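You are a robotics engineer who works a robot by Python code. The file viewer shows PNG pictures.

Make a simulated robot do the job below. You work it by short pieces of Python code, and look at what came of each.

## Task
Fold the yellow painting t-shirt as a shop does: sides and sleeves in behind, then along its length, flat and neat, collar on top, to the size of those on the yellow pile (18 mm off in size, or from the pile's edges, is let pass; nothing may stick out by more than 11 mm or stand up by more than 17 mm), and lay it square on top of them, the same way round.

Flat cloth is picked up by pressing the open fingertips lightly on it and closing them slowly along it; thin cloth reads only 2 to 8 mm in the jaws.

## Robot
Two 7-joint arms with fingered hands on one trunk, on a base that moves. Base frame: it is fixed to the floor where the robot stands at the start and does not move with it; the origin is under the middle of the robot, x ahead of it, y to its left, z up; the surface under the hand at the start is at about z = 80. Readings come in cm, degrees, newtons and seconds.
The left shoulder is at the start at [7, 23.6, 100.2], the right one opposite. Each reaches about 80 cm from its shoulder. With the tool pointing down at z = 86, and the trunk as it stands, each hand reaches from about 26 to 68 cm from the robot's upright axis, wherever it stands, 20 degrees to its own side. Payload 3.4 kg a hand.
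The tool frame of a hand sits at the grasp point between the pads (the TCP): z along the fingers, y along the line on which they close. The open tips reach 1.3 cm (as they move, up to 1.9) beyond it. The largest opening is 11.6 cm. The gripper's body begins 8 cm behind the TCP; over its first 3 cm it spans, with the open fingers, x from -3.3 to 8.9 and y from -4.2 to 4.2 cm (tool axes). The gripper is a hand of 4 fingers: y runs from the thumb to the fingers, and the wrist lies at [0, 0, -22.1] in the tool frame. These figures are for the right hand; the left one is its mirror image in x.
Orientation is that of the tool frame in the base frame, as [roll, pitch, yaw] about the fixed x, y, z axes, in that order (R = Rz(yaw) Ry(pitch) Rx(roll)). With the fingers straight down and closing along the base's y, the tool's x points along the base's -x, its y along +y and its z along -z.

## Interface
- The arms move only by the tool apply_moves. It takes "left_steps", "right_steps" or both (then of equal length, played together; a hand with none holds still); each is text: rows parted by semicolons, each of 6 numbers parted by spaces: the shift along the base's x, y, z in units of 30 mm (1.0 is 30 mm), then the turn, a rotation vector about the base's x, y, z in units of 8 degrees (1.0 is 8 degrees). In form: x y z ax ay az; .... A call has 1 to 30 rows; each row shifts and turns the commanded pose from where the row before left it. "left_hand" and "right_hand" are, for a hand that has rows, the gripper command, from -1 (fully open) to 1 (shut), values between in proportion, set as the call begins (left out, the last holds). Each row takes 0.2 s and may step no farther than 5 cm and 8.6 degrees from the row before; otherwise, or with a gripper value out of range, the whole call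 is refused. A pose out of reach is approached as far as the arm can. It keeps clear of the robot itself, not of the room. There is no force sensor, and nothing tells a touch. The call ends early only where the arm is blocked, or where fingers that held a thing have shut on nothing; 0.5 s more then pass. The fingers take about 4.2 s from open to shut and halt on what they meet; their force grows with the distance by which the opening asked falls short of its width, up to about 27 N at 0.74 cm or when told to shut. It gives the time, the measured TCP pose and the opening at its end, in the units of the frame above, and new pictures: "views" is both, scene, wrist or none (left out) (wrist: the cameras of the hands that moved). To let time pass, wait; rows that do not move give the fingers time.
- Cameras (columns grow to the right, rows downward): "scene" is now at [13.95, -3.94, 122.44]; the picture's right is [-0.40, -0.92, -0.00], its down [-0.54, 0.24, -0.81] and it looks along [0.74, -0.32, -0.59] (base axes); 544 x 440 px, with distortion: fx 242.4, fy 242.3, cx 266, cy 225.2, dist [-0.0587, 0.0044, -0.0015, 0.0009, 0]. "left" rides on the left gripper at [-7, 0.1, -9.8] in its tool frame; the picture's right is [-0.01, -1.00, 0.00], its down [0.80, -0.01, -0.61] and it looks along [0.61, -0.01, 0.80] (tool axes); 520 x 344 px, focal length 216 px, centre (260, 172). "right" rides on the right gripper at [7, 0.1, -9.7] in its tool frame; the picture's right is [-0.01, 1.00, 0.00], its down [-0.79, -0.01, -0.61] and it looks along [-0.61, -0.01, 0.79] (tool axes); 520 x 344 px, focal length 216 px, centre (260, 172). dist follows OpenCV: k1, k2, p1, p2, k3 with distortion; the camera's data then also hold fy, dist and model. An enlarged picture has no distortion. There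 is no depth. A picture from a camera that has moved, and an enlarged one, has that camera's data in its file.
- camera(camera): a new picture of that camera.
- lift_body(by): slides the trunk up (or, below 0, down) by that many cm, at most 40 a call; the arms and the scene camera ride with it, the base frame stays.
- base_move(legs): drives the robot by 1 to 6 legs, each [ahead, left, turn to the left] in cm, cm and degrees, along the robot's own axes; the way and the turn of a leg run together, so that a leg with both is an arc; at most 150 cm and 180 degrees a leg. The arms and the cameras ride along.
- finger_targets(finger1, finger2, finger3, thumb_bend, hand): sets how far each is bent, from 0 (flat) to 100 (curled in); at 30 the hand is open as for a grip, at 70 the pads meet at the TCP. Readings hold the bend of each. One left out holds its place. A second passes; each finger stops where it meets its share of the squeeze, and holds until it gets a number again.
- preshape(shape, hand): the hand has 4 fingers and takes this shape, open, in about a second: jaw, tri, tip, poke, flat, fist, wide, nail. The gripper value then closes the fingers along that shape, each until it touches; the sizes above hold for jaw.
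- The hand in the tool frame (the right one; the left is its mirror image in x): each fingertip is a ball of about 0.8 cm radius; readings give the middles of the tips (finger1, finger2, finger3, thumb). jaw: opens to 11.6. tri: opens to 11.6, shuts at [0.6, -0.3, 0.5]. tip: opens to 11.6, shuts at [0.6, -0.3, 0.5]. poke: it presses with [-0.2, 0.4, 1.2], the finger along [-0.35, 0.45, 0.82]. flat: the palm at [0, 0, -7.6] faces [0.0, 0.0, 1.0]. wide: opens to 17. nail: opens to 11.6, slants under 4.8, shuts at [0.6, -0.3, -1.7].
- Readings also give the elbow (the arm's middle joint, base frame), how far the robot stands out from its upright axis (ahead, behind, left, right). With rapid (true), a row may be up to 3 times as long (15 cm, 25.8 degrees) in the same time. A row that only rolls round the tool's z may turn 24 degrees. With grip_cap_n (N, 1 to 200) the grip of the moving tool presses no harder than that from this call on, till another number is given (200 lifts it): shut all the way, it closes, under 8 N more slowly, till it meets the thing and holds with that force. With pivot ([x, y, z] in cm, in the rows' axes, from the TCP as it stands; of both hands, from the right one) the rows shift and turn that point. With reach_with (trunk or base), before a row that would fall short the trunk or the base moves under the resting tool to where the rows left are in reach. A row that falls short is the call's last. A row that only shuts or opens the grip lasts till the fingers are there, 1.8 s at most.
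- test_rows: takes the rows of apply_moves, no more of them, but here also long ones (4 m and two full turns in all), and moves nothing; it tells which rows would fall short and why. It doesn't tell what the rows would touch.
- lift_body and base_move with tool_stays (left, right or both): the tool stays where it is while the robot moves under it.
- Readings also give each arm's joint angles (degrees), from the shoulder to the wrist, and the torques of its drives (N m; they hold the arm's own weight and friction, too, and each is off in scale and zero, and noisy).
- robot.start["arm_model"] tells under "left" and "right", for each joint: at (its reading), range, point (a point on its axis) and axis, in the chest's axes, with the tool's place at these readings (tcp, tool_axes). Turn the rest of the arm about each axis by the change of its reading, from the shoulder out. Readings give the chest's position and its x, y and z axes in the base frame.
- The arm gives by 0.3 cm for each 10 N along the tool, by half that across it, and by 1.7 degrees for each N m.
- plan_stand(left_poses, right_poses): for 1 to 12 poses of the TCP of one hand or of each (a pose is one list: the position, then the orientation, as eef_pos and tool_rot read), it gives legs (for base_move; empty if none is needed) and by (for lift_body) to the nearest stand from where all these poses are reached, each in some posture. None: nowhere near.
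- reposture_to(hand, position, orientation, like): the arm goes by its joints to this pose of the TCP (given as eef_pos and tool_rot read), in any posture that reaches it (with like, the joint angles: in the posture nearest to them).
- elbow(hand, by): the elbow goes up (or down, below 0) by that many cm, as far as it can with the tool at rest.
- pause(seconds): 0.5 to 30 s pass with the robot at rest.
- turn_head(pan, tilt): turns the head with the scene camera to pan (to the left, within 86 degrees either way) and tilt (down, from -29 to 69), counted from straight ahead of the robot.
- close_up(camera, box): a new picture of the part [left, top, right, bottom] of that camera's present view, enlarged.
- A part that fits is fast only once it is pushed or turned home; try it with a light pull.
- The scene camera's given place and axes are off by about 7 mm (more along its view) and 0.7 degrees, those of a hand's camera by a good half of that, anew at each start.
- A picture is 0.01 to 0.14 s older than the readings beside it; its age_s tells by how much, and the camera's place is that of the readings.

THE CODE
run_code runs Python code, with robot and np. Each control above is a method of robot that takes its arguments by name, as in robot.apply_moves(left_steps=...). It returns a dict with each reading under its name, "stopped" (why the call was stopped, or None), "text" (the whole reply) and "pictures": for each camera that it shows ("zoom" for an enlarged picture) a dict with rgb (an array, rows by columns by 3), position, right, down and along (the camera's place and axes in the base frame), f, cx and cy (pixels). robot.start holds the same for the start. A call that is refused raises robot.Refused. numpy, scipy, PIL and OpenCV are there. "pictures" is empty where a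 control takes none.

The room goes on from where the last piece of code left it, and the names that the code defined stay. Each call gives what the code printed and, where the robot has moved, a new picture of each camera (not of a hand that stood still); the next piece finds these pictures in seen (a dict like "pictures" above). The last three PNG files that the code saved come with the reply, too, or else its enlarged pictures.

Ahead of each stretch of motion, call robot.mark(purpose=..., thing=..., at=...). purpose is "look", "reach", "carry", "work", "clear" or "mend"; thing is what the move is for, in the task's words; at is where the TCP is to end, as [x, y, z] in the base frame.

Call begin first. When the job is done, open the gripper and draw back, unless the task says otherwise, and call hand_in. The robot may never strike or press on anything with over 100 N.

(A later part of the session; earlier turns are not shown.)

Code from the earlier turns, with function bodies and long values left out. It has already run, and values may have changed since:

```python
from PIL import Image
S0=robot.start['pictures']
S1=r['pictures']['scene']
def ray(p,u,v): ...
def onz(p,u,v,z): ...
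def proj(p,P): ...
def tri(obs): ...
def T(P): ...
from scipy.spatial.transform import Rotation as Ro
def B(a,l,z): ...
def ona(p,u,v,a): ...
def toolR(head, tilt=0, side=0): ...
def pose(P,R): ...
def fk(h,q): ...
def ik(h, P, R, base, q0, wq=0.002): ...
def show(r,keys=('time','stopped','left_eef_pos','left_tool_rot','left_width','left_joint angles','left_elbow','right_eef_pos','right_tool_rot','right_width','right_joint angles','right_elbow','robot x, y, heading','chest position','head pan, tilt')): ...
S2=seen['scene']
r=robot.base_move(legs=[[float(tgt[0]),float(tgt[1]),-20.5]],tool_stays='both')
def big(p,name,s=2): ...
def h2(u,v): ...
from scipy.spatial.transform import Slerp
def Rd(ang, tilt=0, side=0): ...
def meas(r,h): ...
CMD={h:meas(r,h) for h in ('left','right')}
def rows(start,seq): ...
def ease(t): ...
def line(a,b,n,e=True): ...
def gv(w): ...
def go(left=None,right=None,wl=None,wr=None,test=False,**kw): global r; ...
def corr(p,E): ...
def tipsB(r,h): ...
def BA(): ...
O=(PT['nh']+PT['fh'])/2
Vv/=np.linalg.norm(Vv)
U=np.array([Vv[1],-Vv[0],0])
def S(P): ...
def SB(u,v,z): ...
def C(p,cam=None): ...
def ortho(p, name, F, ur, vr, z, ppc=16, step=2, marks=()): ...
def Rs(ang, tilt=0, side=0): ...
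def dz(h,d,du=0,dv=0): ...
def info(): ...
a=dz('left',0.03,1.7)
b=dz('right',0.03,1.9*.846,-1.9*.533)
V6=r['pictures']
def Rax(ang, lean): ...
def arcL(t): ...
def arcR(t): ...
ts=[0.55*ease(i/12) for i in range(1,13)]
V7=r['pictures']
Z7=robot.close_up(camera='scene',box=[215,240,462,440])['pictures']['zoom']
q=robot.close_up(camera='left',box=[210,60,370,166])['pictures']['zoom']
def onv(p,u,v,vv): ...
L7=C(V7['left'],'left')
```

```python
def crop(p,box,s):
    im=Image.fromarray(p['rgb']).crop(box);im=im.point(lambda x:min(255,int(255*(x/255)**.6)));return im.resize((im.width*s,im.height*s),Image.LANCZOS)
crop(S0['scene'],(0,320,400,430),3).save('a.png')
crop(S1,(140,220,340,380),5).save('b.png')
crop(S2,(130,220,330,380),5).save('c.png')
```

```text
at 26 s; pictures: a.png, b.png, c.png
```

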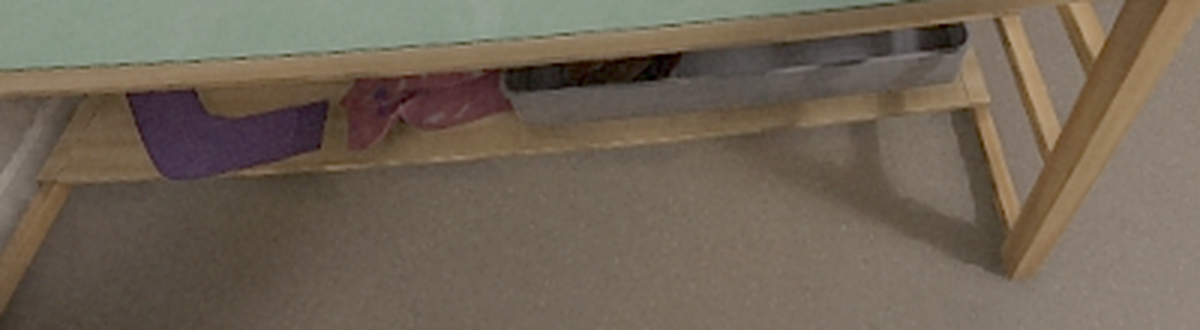

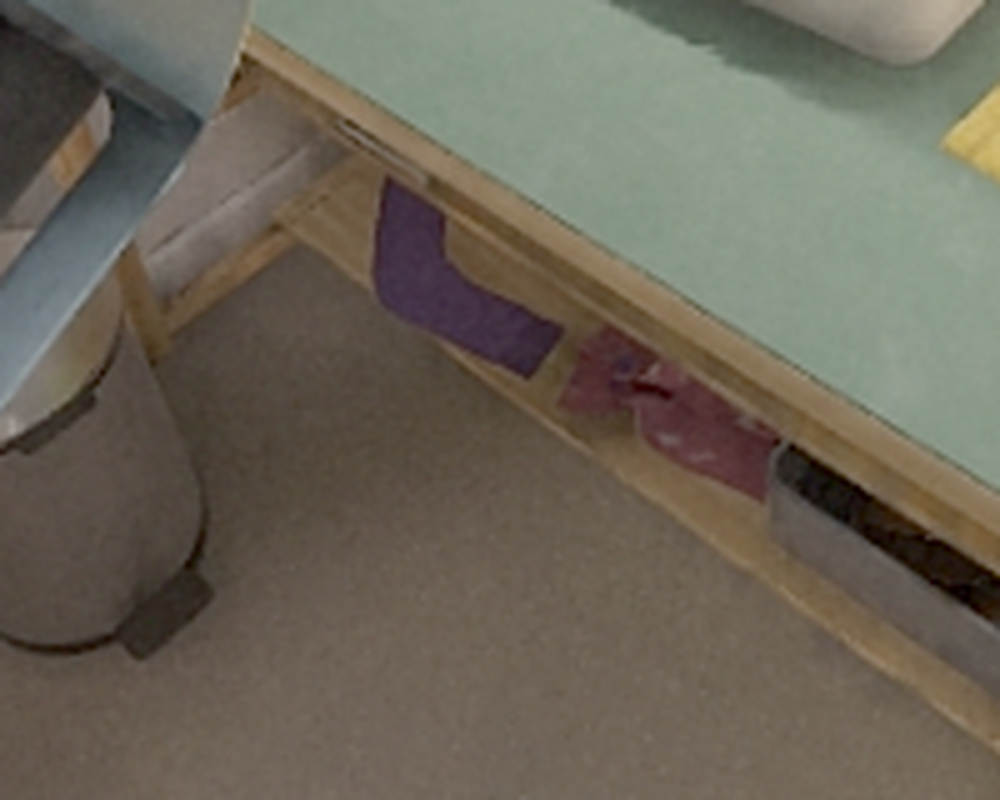

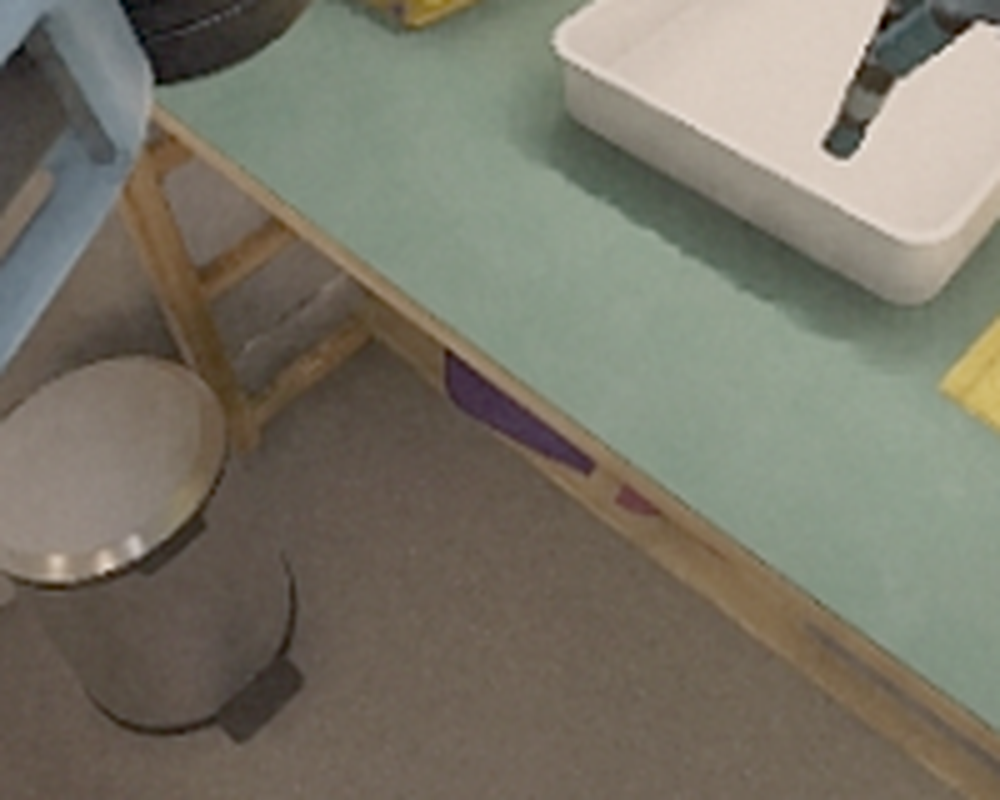

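```python
s0,s1,s2=C(S0['scene']),C(S1),C(S2)
def c0(u,v): return ((u+.5)/3-.5,320+(v+.5)/3-.5)
def c1(u,v): return (140+(u+.5)/5-.5,220+(v+.5)/5-.5)
def c2(u,v): return (130+(u+.5)/5-.5,220+(v+.5)/5-.5)
for n,o in dict(purple=[(s0,*c0(322,148)),(s1,*c1(528,378)),(s2,*c2(589,476))],pink=[(s0,*c0(347,150)),(s1,*c1(556,403)),(s2,*c2(615,500))],corner=[(s0,*c0(38,180)),(s1,*c1(275,222)),(s2,*c2(358,315))]).items():
    X,e=tri(o);print(n,T(X),e)
for z in (10,15,20): print(z,T(onz(s0,*c0(988,101),z)),T(onz(s0,*c0(500,158),z)),T(onz(s2,*c2(780,665),z)))
print('pedal',T(onz(s2,*c2(240,742),2)),T(onz(s2,*c2(303,683),2)),'bin foot',T(onz(s2,*c2(160,735),0)),T(onz(s2,*c2(296,600),0)),T(onz(s2,*c2(85,685),0)),'leg',T(onz(s2,*c2(245,452),0)))
for z in (30,40): print('lid',z,[T(onz(s2,*c2(*uv),z)) for uv in [(130,357),(227,440),(70,580)]])
```

```text
purple [69.85 69.25  4.44] [0.33, 0.29, 0.19]
pink [67.93 63.22  7.52] [0.11, 0.14, 0.05]
corner [ 65.46 108.32   8.96] [0.35, 0.65, 0.52]
10 [ 63.94 -34.34  10.  ] [63.85 38.66 10.  ] [63.23 35.65 10.  ]
15 [ 61.73 -32.8   15.  ] [61.64 36.94 15.  ] [61.3  34.56 15.  ]
20 [ 59.51 -31.26  20.  ] [59.43 35.22 20.  ] [59.37 33.47 20.  ]
pedal [22.42 77.89  2.  ] [30.9  77.69  2.  ] bin foot [17.2  86.38  0.  ] [36.84 87.26  0.  ] [14.69 97.8   0.  ] leg [ 45.19 108.95   0.  ]
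lid 30 [array([ 37.15, 107.64,  30.  ]), array([37.87, 90.03, 30.  ]), array([18.68, 88.74, 30.  ])]
lid 40 [array([34.93, 98.61, 40.  ]), array([35.58, 82.59, 40.  ]), array([18.11, 81.41, 40.  ])]
at 26 s; pictures: none, as the robot has not moved
```

```python
robot.mark(purpose='work',thing='fold near side and sleeve of the yellow painting t-shirt',at=list(map(float,CMD['right'][0])))
r=robot.base_move(legs=[[16.5,0,0]],tool_stays='both');show(r)
for h in CMD: print(h,meas(r,h)[0]-CMD[h][0],(meas(r,h)[1]*CMD[h][1].inv()).as_rotvec(degrees=True))
for lean in (45,55,65):
    go(line(CMD['left'],(SB(-6.5,-3.2,83.2),Rax(180,lean)),10),line(CMD['right'],(SB(0.3,-35.6,83.3),Rax(212.2,lean-5)),10),test=True)
```

```text
time 30.0 
stopped None 
left_eef_pos [66.51, -1.26, 85.01] [63.94 18.35 85.01]
left_tool_rot [166.2, 0.2, -111.8] 
left_width 0.15 
left_joint angles [84.0, 59.1, -110.1, 122.6, -94.3, 76.9, 62.2] 
left_elbow [67.1, 25.0, 117.4] 
right_eef_pos [55.36, -31.61, 90.13] [ 62.21 -13.93  90.13]
right_tool_rot [169.0, 0.1, -108.7] 
right_width 0.0 
right_joint angles [102.6, 38.8, -118.6, 123.6, -81.8, 69.4, 76.8] 
right_elbow [43.5, -56.4, 123.8] 
robot x, y, heading [29.21, -9.69, -20.4] 
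chest position [29.73, -9.69, 120.12] 
head pan, tilt [22.0, 38.0] 
left [ 0.12 -0.11  0.  ] [ 0.2  -0.03  0.02]
right [ 0.13 -0.03 -0.07] [ 0.09 -0.03 -0.1 ]
every row is in reach
left fingertips at the last pose, as now bent (base frame): [[69.1, -0.2, 83.3], [67.6, -3.7, 83.2], [68.7, -4.2, 82.1], [70.2, -0.8, 82.1]]
right fingertips at the last pose, as now bent (base frame): [[62.5, -36.9, 83.6], [62.0, -33.1, 83.5], [63.1, -32.9, 82.5], [63.7, -36.7, 82.6]]
every row is in reach
left fingertips at the last pose, as now bent (base frame): [[69.1, -0.3, 83.4], [67.6, -3.7, 83.4], [68.6, -4.1, 82.1], [70.1, -0.7, 82.1]]
right fingertips at the last pose, as now bent (base frame): [[62.6, -36.9, 83.8], [62.0, -33.1, 83.7], [63.0, -33.0, 82.5], [63.6, -36.7, 82.6]]
right hand would fall short: row 9, 10 (row 9: joint 3, 6 at its end (1 is at the shoulder); short by 0.8 cm and 4.0 degrees; no clear posture reaches the last pose from here; it does with the base 10.0 cm ahead and 0.0 to the left; it does with the tool turned by [5.0, -30.0, 0.0] degrees about the base axes; with reach_with the robot looks for a place from which the rows are in reach)
left fingertips at the last pose, as now bent (base frame): [[69.2, -0.3, 83.5], [67.6, -3.7, 83.6], [68.4, -4.0, 82.1], [69.9, -0.7, 82.0]]
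right fingertips at the last pose, as now bent (base frame): [[62.7, -36.9, 84.0], [62.1, -33.1, 83.9], [62.9, -33.0, 82.6], [63.5, -36.7, 82.7]]
at 30 s; pictures: scene
```

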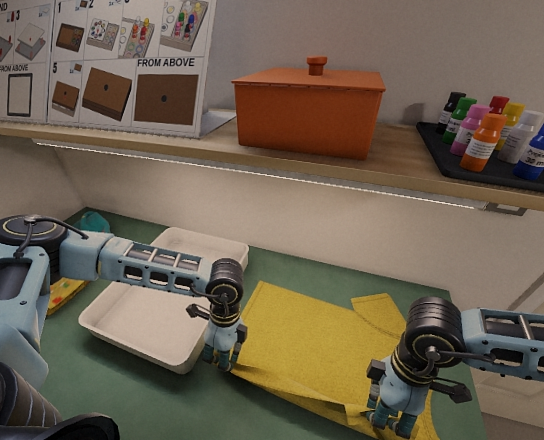

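```python
r=robot.turn_head(pan=0,tilt=64)
for h in CMD: CMD[h]=meas(r,h)
def bez(a,m,b,n,e=True):
    s=Slerp([0,1],Ro.concatenate([a[1],b[1]]));o=[]
    for i in range(1,n+1):
        t=ease(i/n) if e else i/n
        o.append(((1-t)**2*a[0]+2*t*(1-t)*np.array(m)+t*t*b[0],s(t)))
    return o
el=(SB(-6.2,-3.2,83.3),Rax(180,45));er=(SB(1.0,-35.2,83.4),Rax(212.2,47))
robot.mark(purpose='work',thing='fold near side and sleeve of the yellow painting t-shirt',at=list(map(float,er[0])))
go(bez(CMD['left'],SB(-7,-3.2,84.8),el,12),bez(CMD['right'],SB(-1.5,-35.4,88.5),er,12),views='both')
V8=r['pictures']
for k in ('left','right','scene'): big(V8[k],k+'8.png')
```

```text
left T [66.95 18.17 83.3 ] err [0.03 0.   0.  ] rot err [ 0.09 -0.04  0.22] w 0.21 bend [71.0, 70.0, 69.0, 67.0]
right T [ 71.45 -14.3   83.38] err [-0.01  0.02 -0.02] rot err [-0.06 -0.21  0.02] w 0.0 bend [67.0, 68.0, 71.0, 70.0]
at 39 s; pictures: scene, right, left, left8.png, right8.png, scene8.png
```

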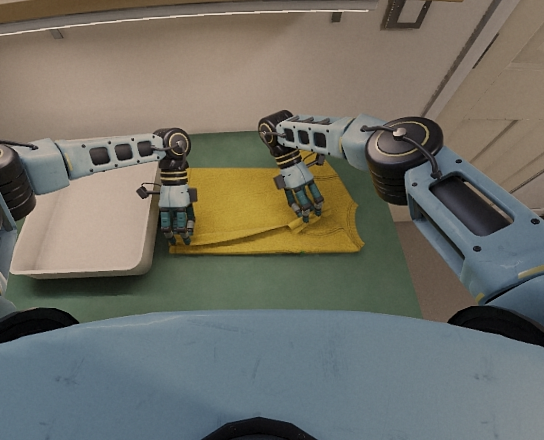

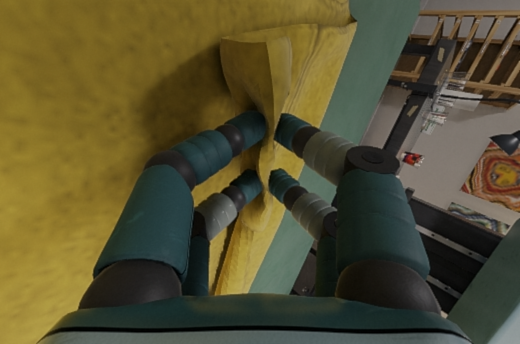

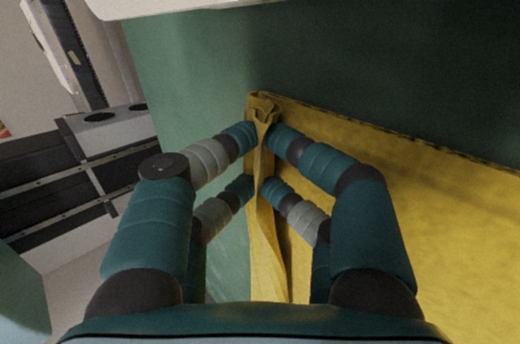

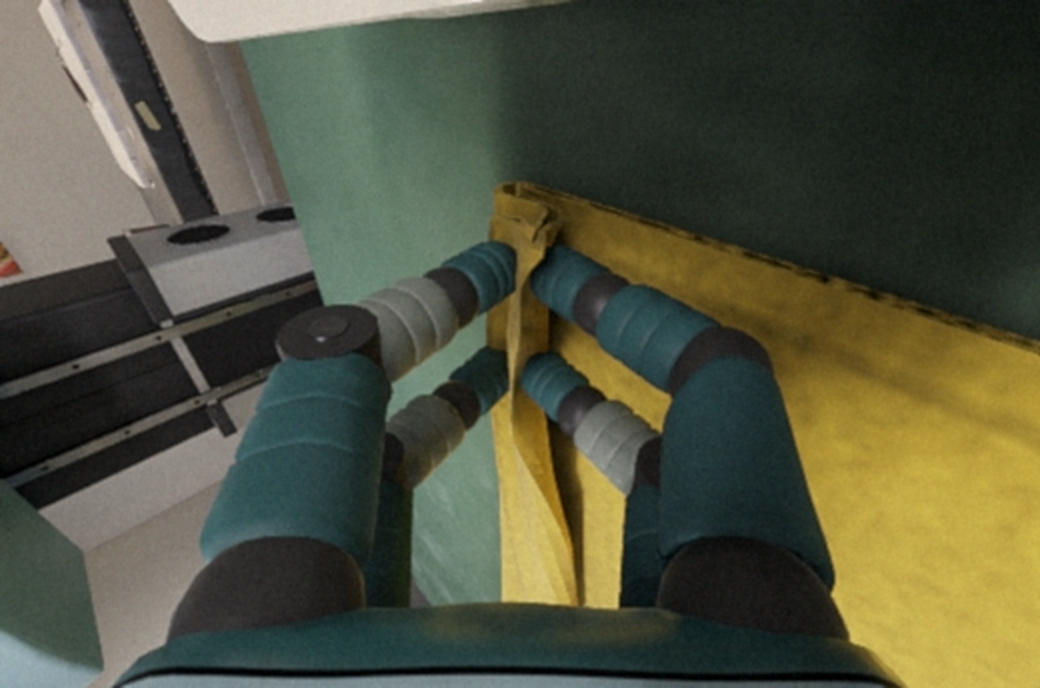

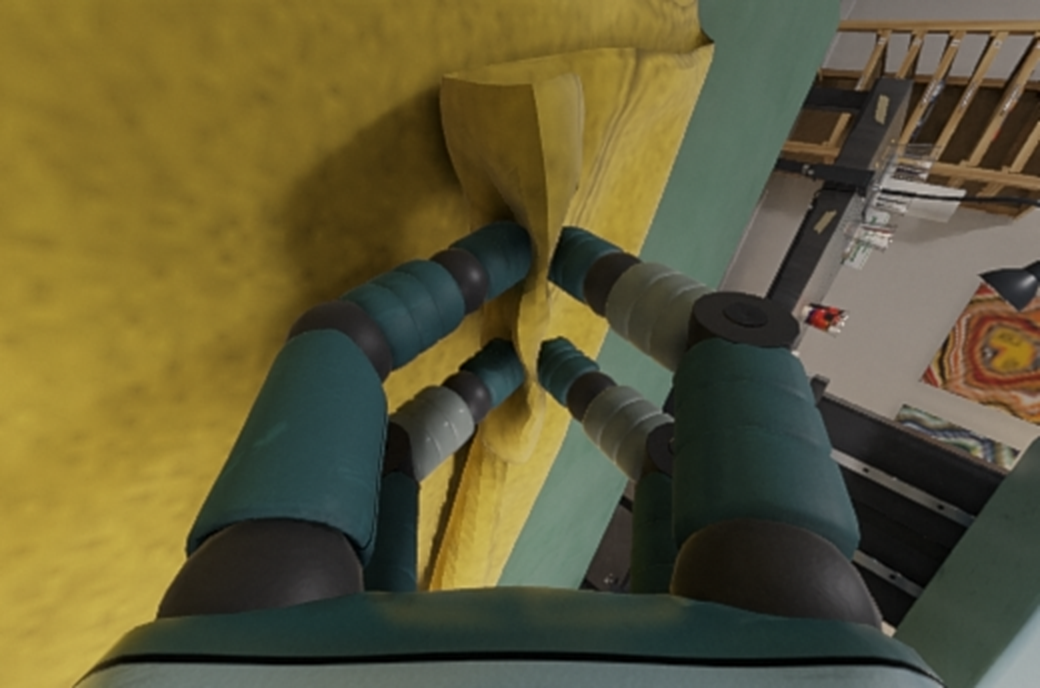

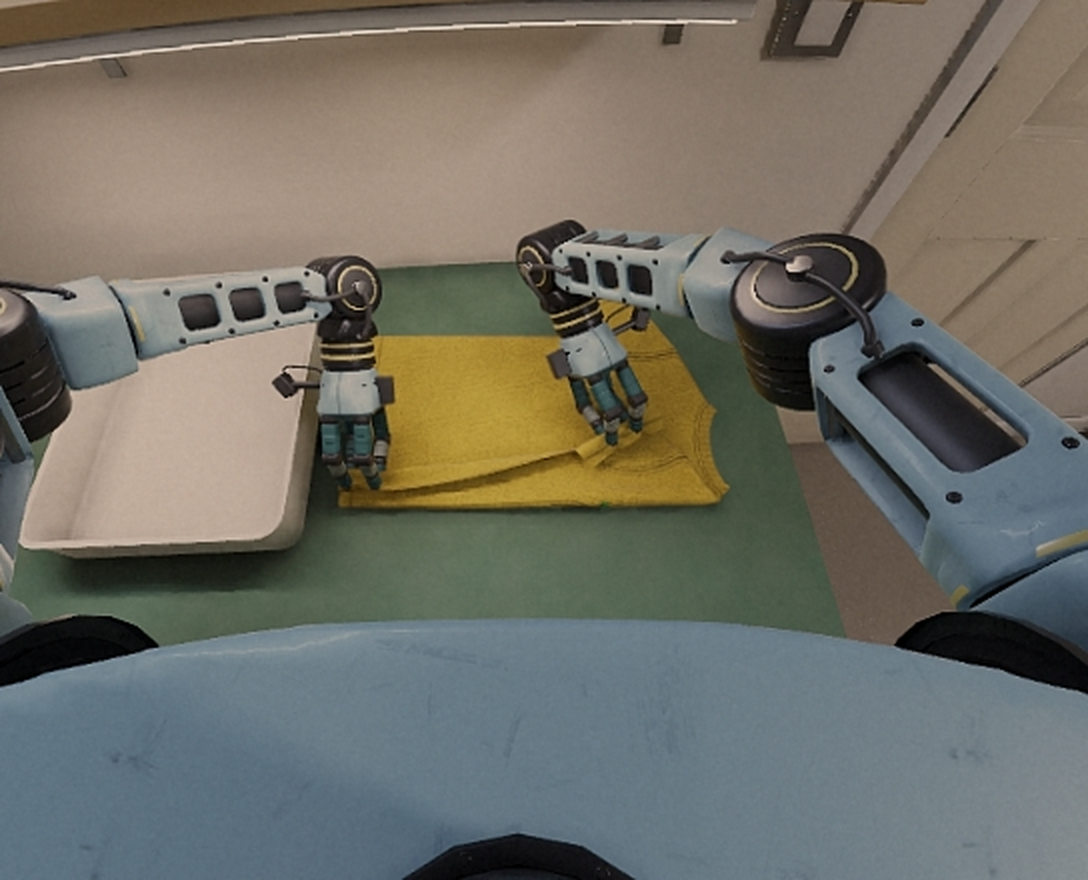

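```python
def zoomS(box=[155,140,375,280]):
    return C(robot.close_up(camera='scene',box=box)['pictures']['zoom'],'scene')
Z8=zoomS()
ortho(Z8,'a.png',SB,(-20,30),(-54,6),80.5,ppc=18)
q=robot.close_up(camera='left',box=[210,70,330,150])['pictures']['zoom'];big(q,'b.png')
L8=C(V8['left'],'left')
print(onv(L8,*h2(492,192),0),onv(L8,*h2(520,183),0))
```

```text
[-8.63 -0.   81.97] [-8.7   0.   80.77]
at 43 s; pictures: a.png, b.png
```

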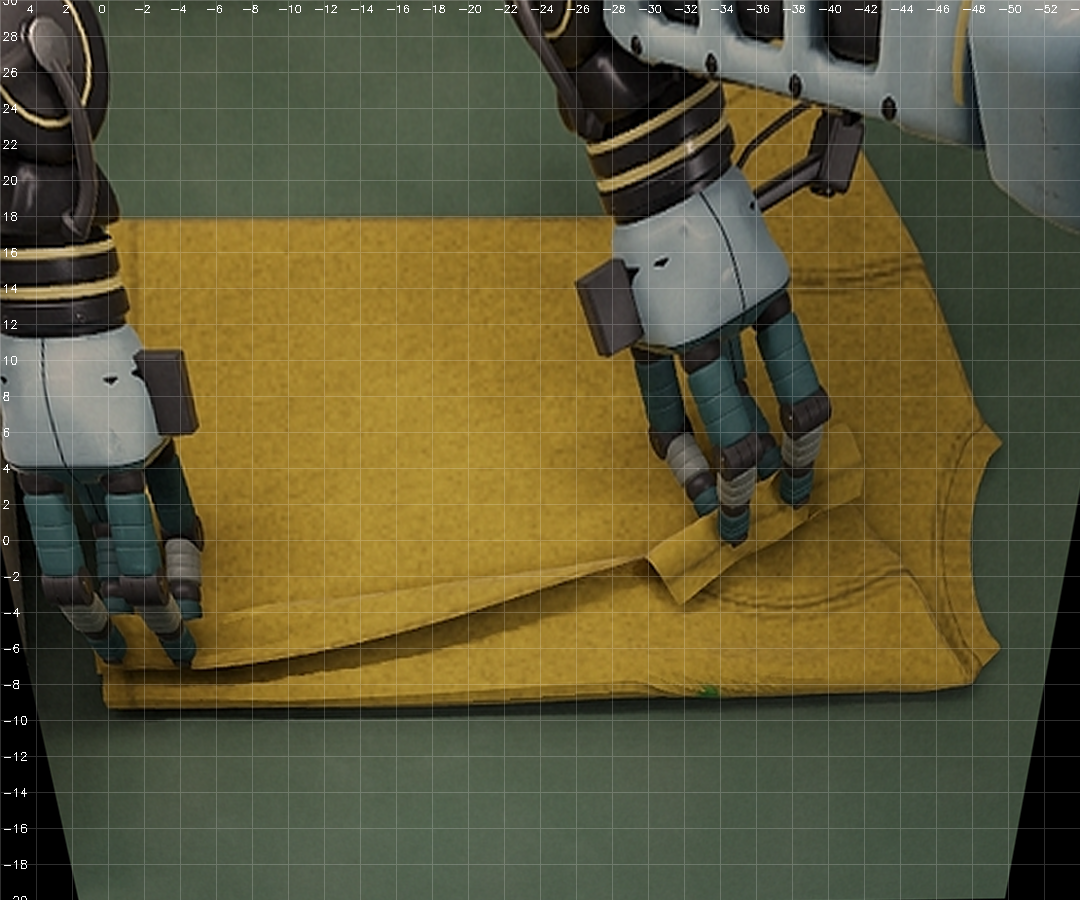

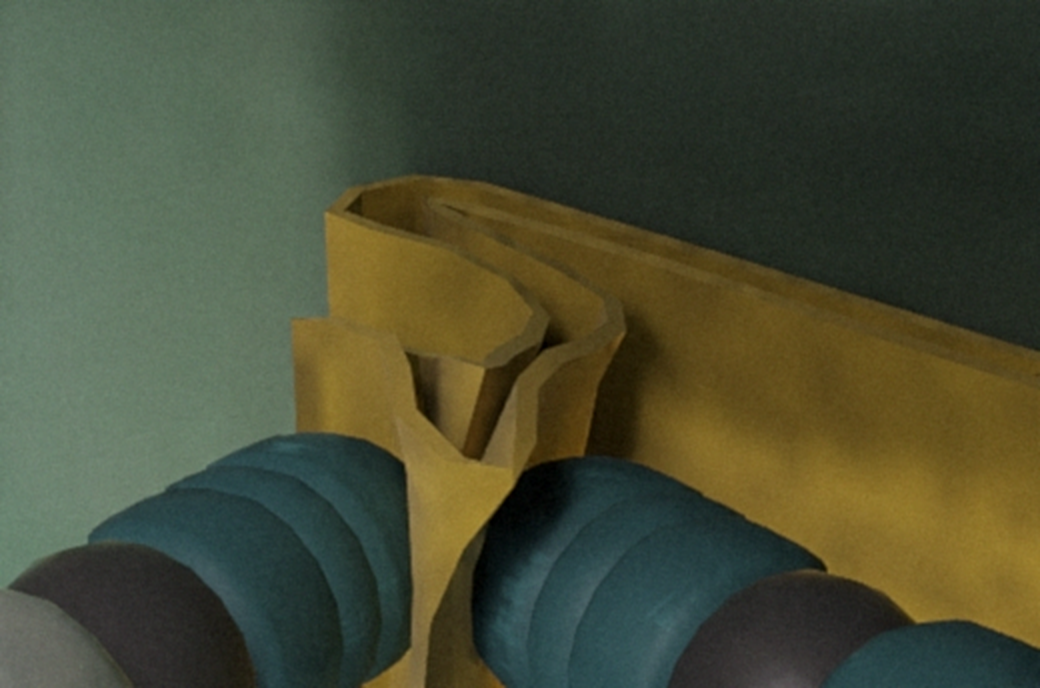

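```python
al=(SB(-9.6,-3.2,84.9),Rax(180,40));ar=(SB(-10.6,-35.3,90.6),Rax(192,35))
el=(SB(-7.1,-3.2,83.2),Rax(180,45));er=(SB(-0.9,-35.5,83.1),Rax(212.2,47))
sl=bez(CMD['left'],SB(-7.6,-3.2,84.4),al,10)+line(al,el,11)
sr=bez(CMD['right'],SB(-4.5,-35.2,88),ar,10)+bez(ar,SB(-5.2,-35.4,87.0),er,11)
t=go(sl,sr,test=True)
if 'every row is in reach' in t['text']:
    robot.mark(purpose='mend',thing='near side fold of the yellow painting t-shirt',at=list(map(float,er[0])))
    go(sl,sr,views='wrist');V9=r['pictures']
    Z9=zoomS();ortho(Z9,'a.png',SB,(-20,30),(-54,6),80.5,ppc=18)
    q=robot.close_up(camera='left',box=[210,70,330,150])['pictures']['zoom'];big(q,'b.png')
```

```text
every row is in reach
left fingertips at the last pose, as now bent (base frame): [[68.3, 0.1, 83.2], [66.9, -3.4, 83.2], [68.0, -3.9, 82.2], [69.6, -0.5, 82.2]]
right fingertips at the last pose, as now bent (base frame): [[61.4, -36.3, 83.6], [60.7, -32.6, 83.5], [61.8, -32.4, 82.4], [62.5, -36.2, 82.5]]
left T [66.01 18.25 83.18] err [-0.01  0.01 -0.02] rot err [-0.26 -0.11  0.12] w 0.25 bend [70.0, 70.0, 69.0, 67.0]
right T [ 69.49 -14.5   83.12] err [-0.05 -0.04  0.02] rot err [-0.15  0.28 -0.28] w 0.0 bend [67.0, 68.0, 71.0, 70.0]
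at 51 s; pictures: scene, right, left, a.png, b.png
```

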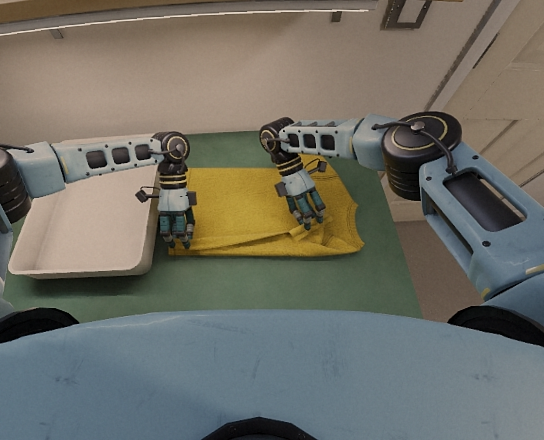

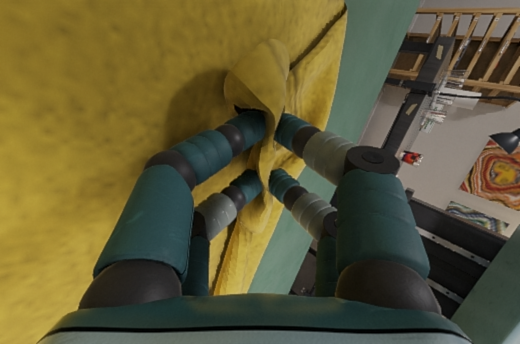

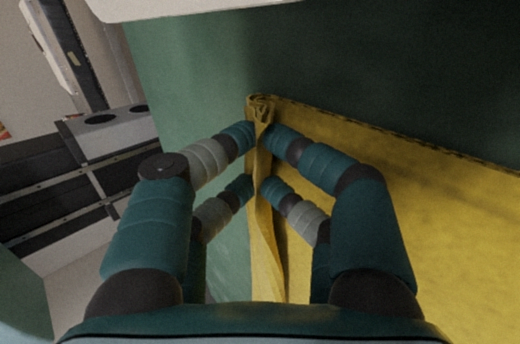

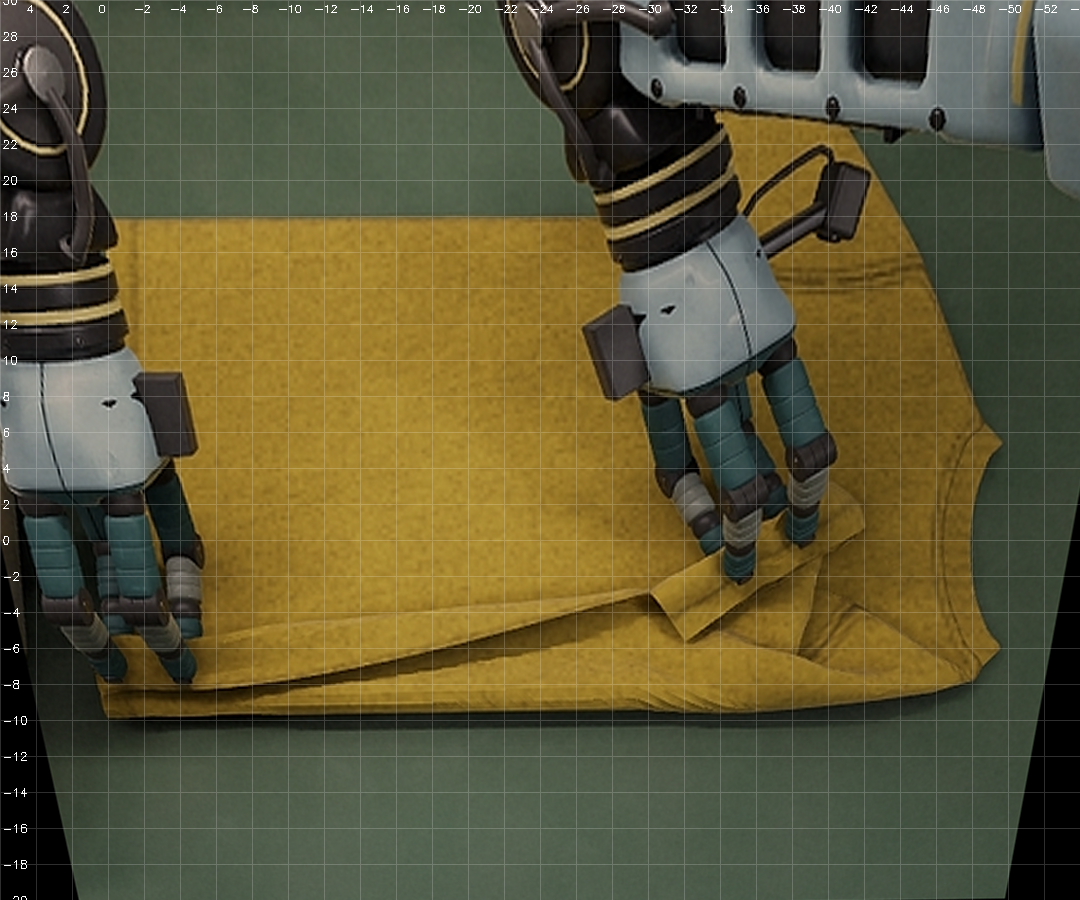

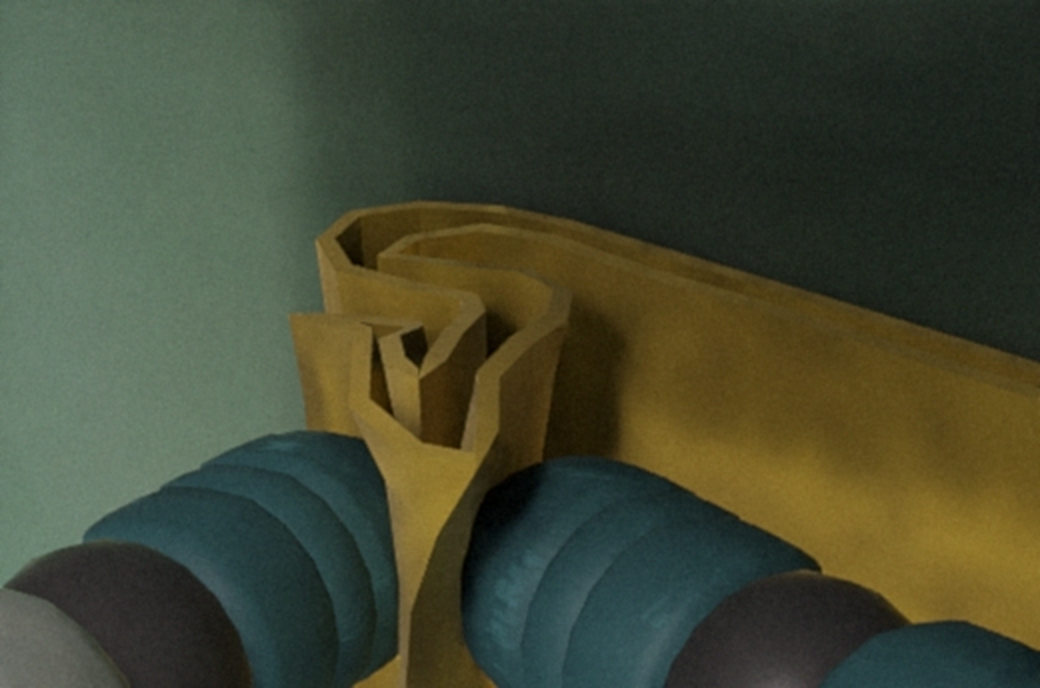

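```python
q=robot.close_up(camera='scene',box=[280,200,370,272])['pictures']['zoom'];big(q,'a.png')
q=robot.close_up(camera='right',box=[180,0,400,146])['pictures']['zoom'];big(q,'b.png')
```

```text
at 55 s; pictures: a.png, b.png
```

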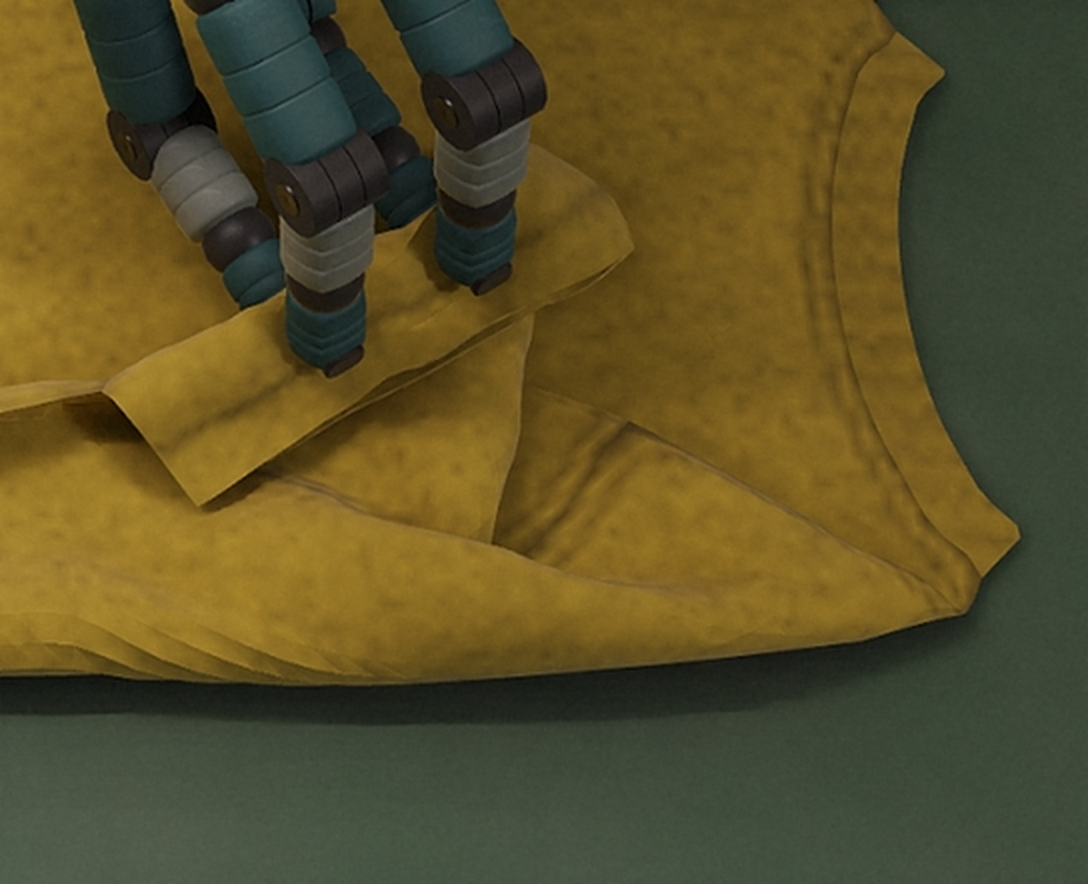

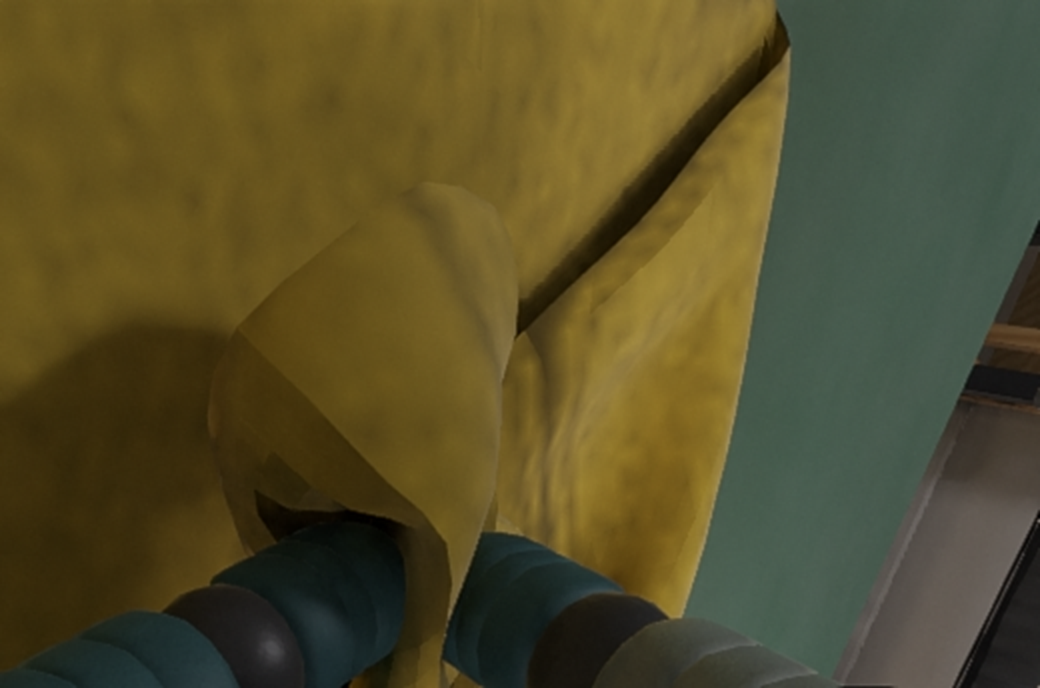

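```python
el=(SB(-6.6,-3.1,83.1),Rax(180,45));er=(SB(1.3,-35.1,82.9),Rax(216,49))
robot.mark(purpose='work',thing='smooth the near sleeve of the yellow painting t-shirt',at=list(map(float,er[0])))
go(line(CMD['left'],el,6),line(CMD['right'],er,6),views='wrist')
Z9=zoomS();ortho(Z9,'a.png',SB,(-20,30),(-54,6),80.5,ppc=18)
q=robot.close_up(camera='scene',box=[280,200,370,272])['pictures']['zoom'];big(q,'b.png')
```

```text
left T [66.52 18.33 83.09] err [-0.01  0.03 -0.01] rot err [-0.35 -0.07  0.12] w 0.27 bend [70.0, 70.0, 69.0, 67.0]
right T [ 71.75 -14.2   82.83] err [-0.02  0.04 -0.07] rot err [0.1  0.02 0.02] w 0.0 bend [67.0, 68.0, 71.0, 70.0]
at 57 s; pictures: scene, right, left, a.png, b.png
```

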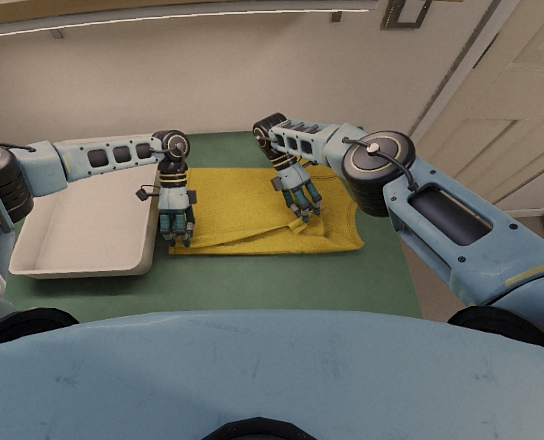

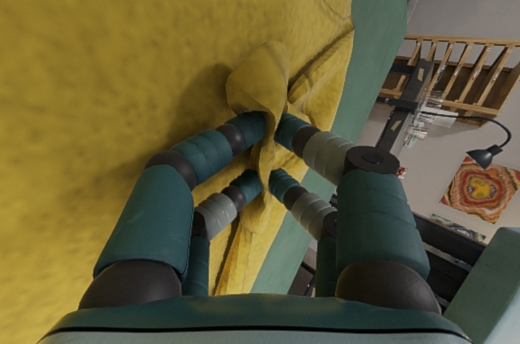

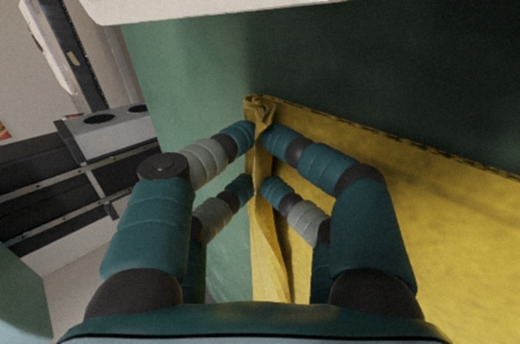

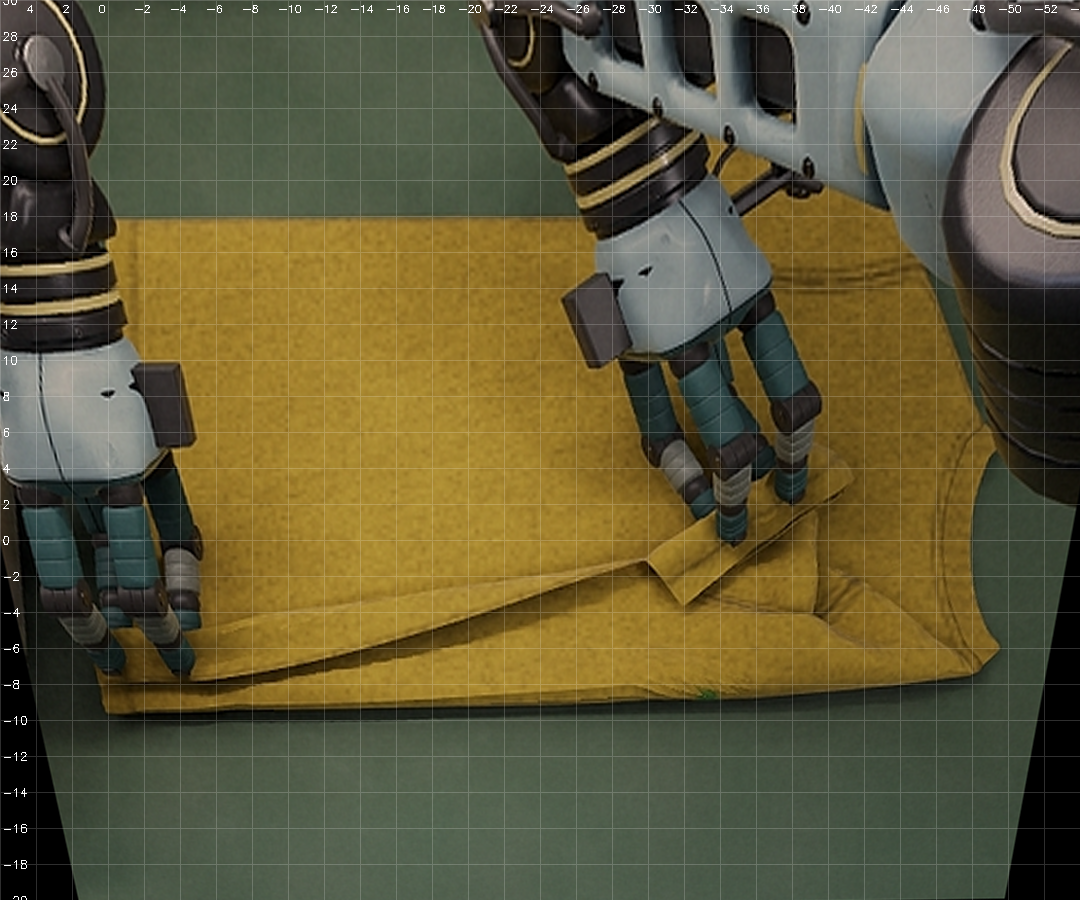

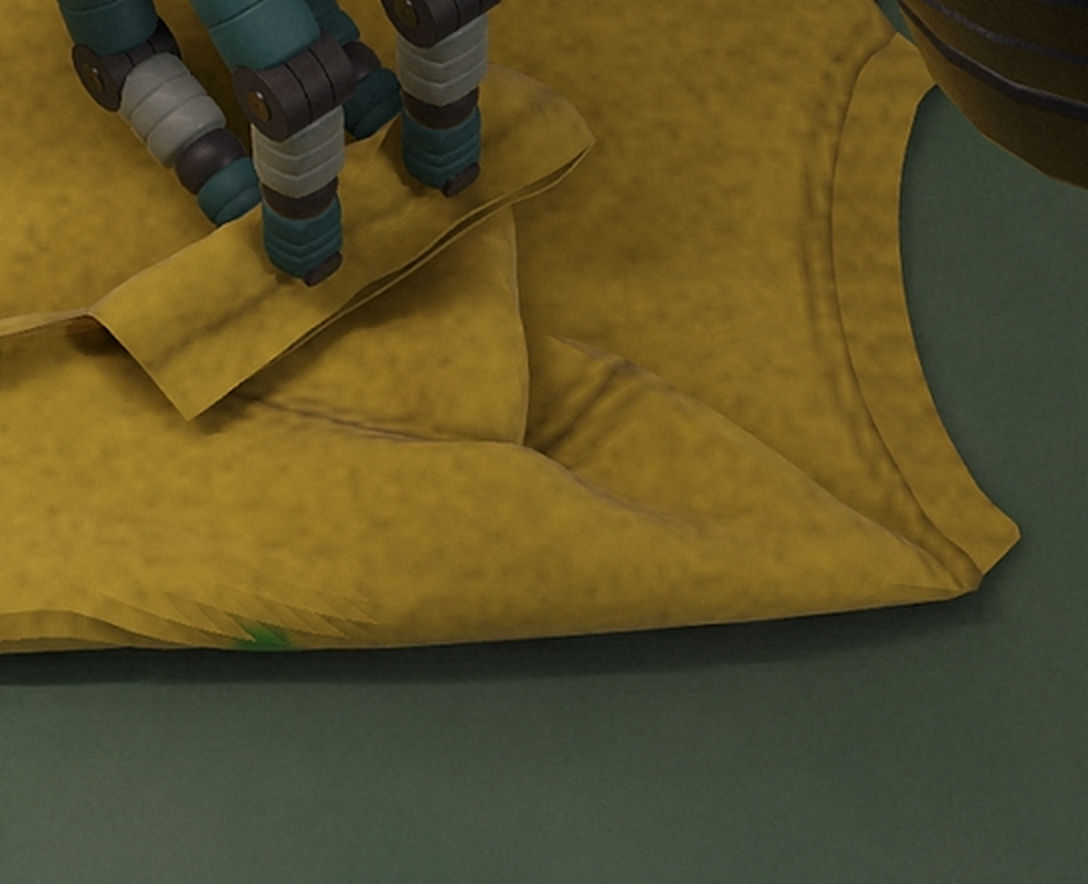

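```python
def Rsl(theta,delta,sg=1,beta=32.2):
    # right hand on a cuff; sg=+1 near sleeve (folds towards +U). theta: flap angle; delta: tool z off the in-plane inward direction (90 = as picked)
    th=np.radians(theta);b=np.radians(beta);Z=np.array([0,0,1.])
    e=sg*U*np.cos(th)-Z*np.sin(th)      # inward, across the fold
    N=-(sg*U*np.sin(th)+Z*np.cos(th))   # cloth normal (down at theta=0)
    rr=np.sin(b)*e+np.cos(b)*Vv; n=np.cos(b)*e-np.sin(b)*Vv
    z=np.cos(np.radians(delta))*n+np.sin(np.radians(delta))*N
    x=-rr;y=np.cross(z,x)
    return Ro.from_matrix(np.array([x,y,z]).T)
print((Rsl(0,90)*Rs(147.8).inv()).magnitude(),(Rsl(180,-43)*Rax(212.2,47).inv()).magnitude())
def spline(start,keys,n,e=True):
    from scipy.interpolate import PchipInterpolator
    from scipy.spatial.transform import RotationSpline
    ts=np.array([0]+[k[0] for k in keys]);Ps=np.array([start[0]]+[k[1] for k in keys]);Rs_=Ro.concatenate([start[1]]+[k[2] for k in keys])
    fp=PchipInterpolator(ts,Ps);fr=Slerp(ts,Rs_)
    tt=[(ease(i/n)*.6+.4*i/n) if e else i/n for i in range(1,n+1)]
    return [(fp(min(t,1)),fr(min(t,1))) for t in tt]
sr=spline(CMD['right'],[(.35,SB(-2.6,-35.1,86.8),Rsl(125,-20)),(.75,SB(-8.3,-34.9,92.9),Rsl(90,0)),(1,SB(-11.3,-34.9,90.4),Rsl(85,3))],20)
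sl=spline(CMD['left'],[(.35,SB(-7.4,-3.2,83.9),Rax(180,38)),(.75,SB(-9.0,-3.2,85.3),Rax(180,25)),(1,SB(-10.3,-3.2,84.3),Rax(180,20))],20)
t=go(sl,sr,test=True)
if 'every row is in reach' in t['text']:
    robot.mark(purpose='mend',thing='tuck in the near sleeve of the yellow painting t-shirt',at=list(map(float,sr[-1][0])))
    go(sl,sr,views='wrist')
    Z9=zoomS();ortho(Z9,'a.png',SB,(-20,30),(-54,6),80.5,ppc=18)
    q=robot.close_up(camera='scene',box=[270,200,380,288])['pictures']['zoom'];big(q,'b.png')
```

```text
1.0159461985165528e-15 5.926969055564841e-16
every row is in reach
left fingertips at the last pose, as now bent (base frame): [[65.4, 1.3, 84.0], [64.0, -2.2, 84.0], [65.4, -2.8, 83.5], [66.9, 0.6, 83.7]]
right fingertips at the last pose, as now bent (base frame): [[50.9, -31.1, 90.9], [52.3, -28.2, 88.9], [53.8, -28.8, 89.0], [52.3, -31.7, 91.1]]
left T [62.86 18.53 84.25] err [ 0.03  0.03 -0.05] rot err [-0.06  0.13  0.22] w 0.29 bend [70.0, 70.0, 69.0, 67.0]
right T [ 59.11 -12.99  90.41] err [-0.12  0.02  0.01] rot err [0.11 0.33 0.24] w 0.0 bend [67.0, 68.0, 71.0, 70.0]
at 66 s; pictures: scene, right, left, a.png, b.png
```

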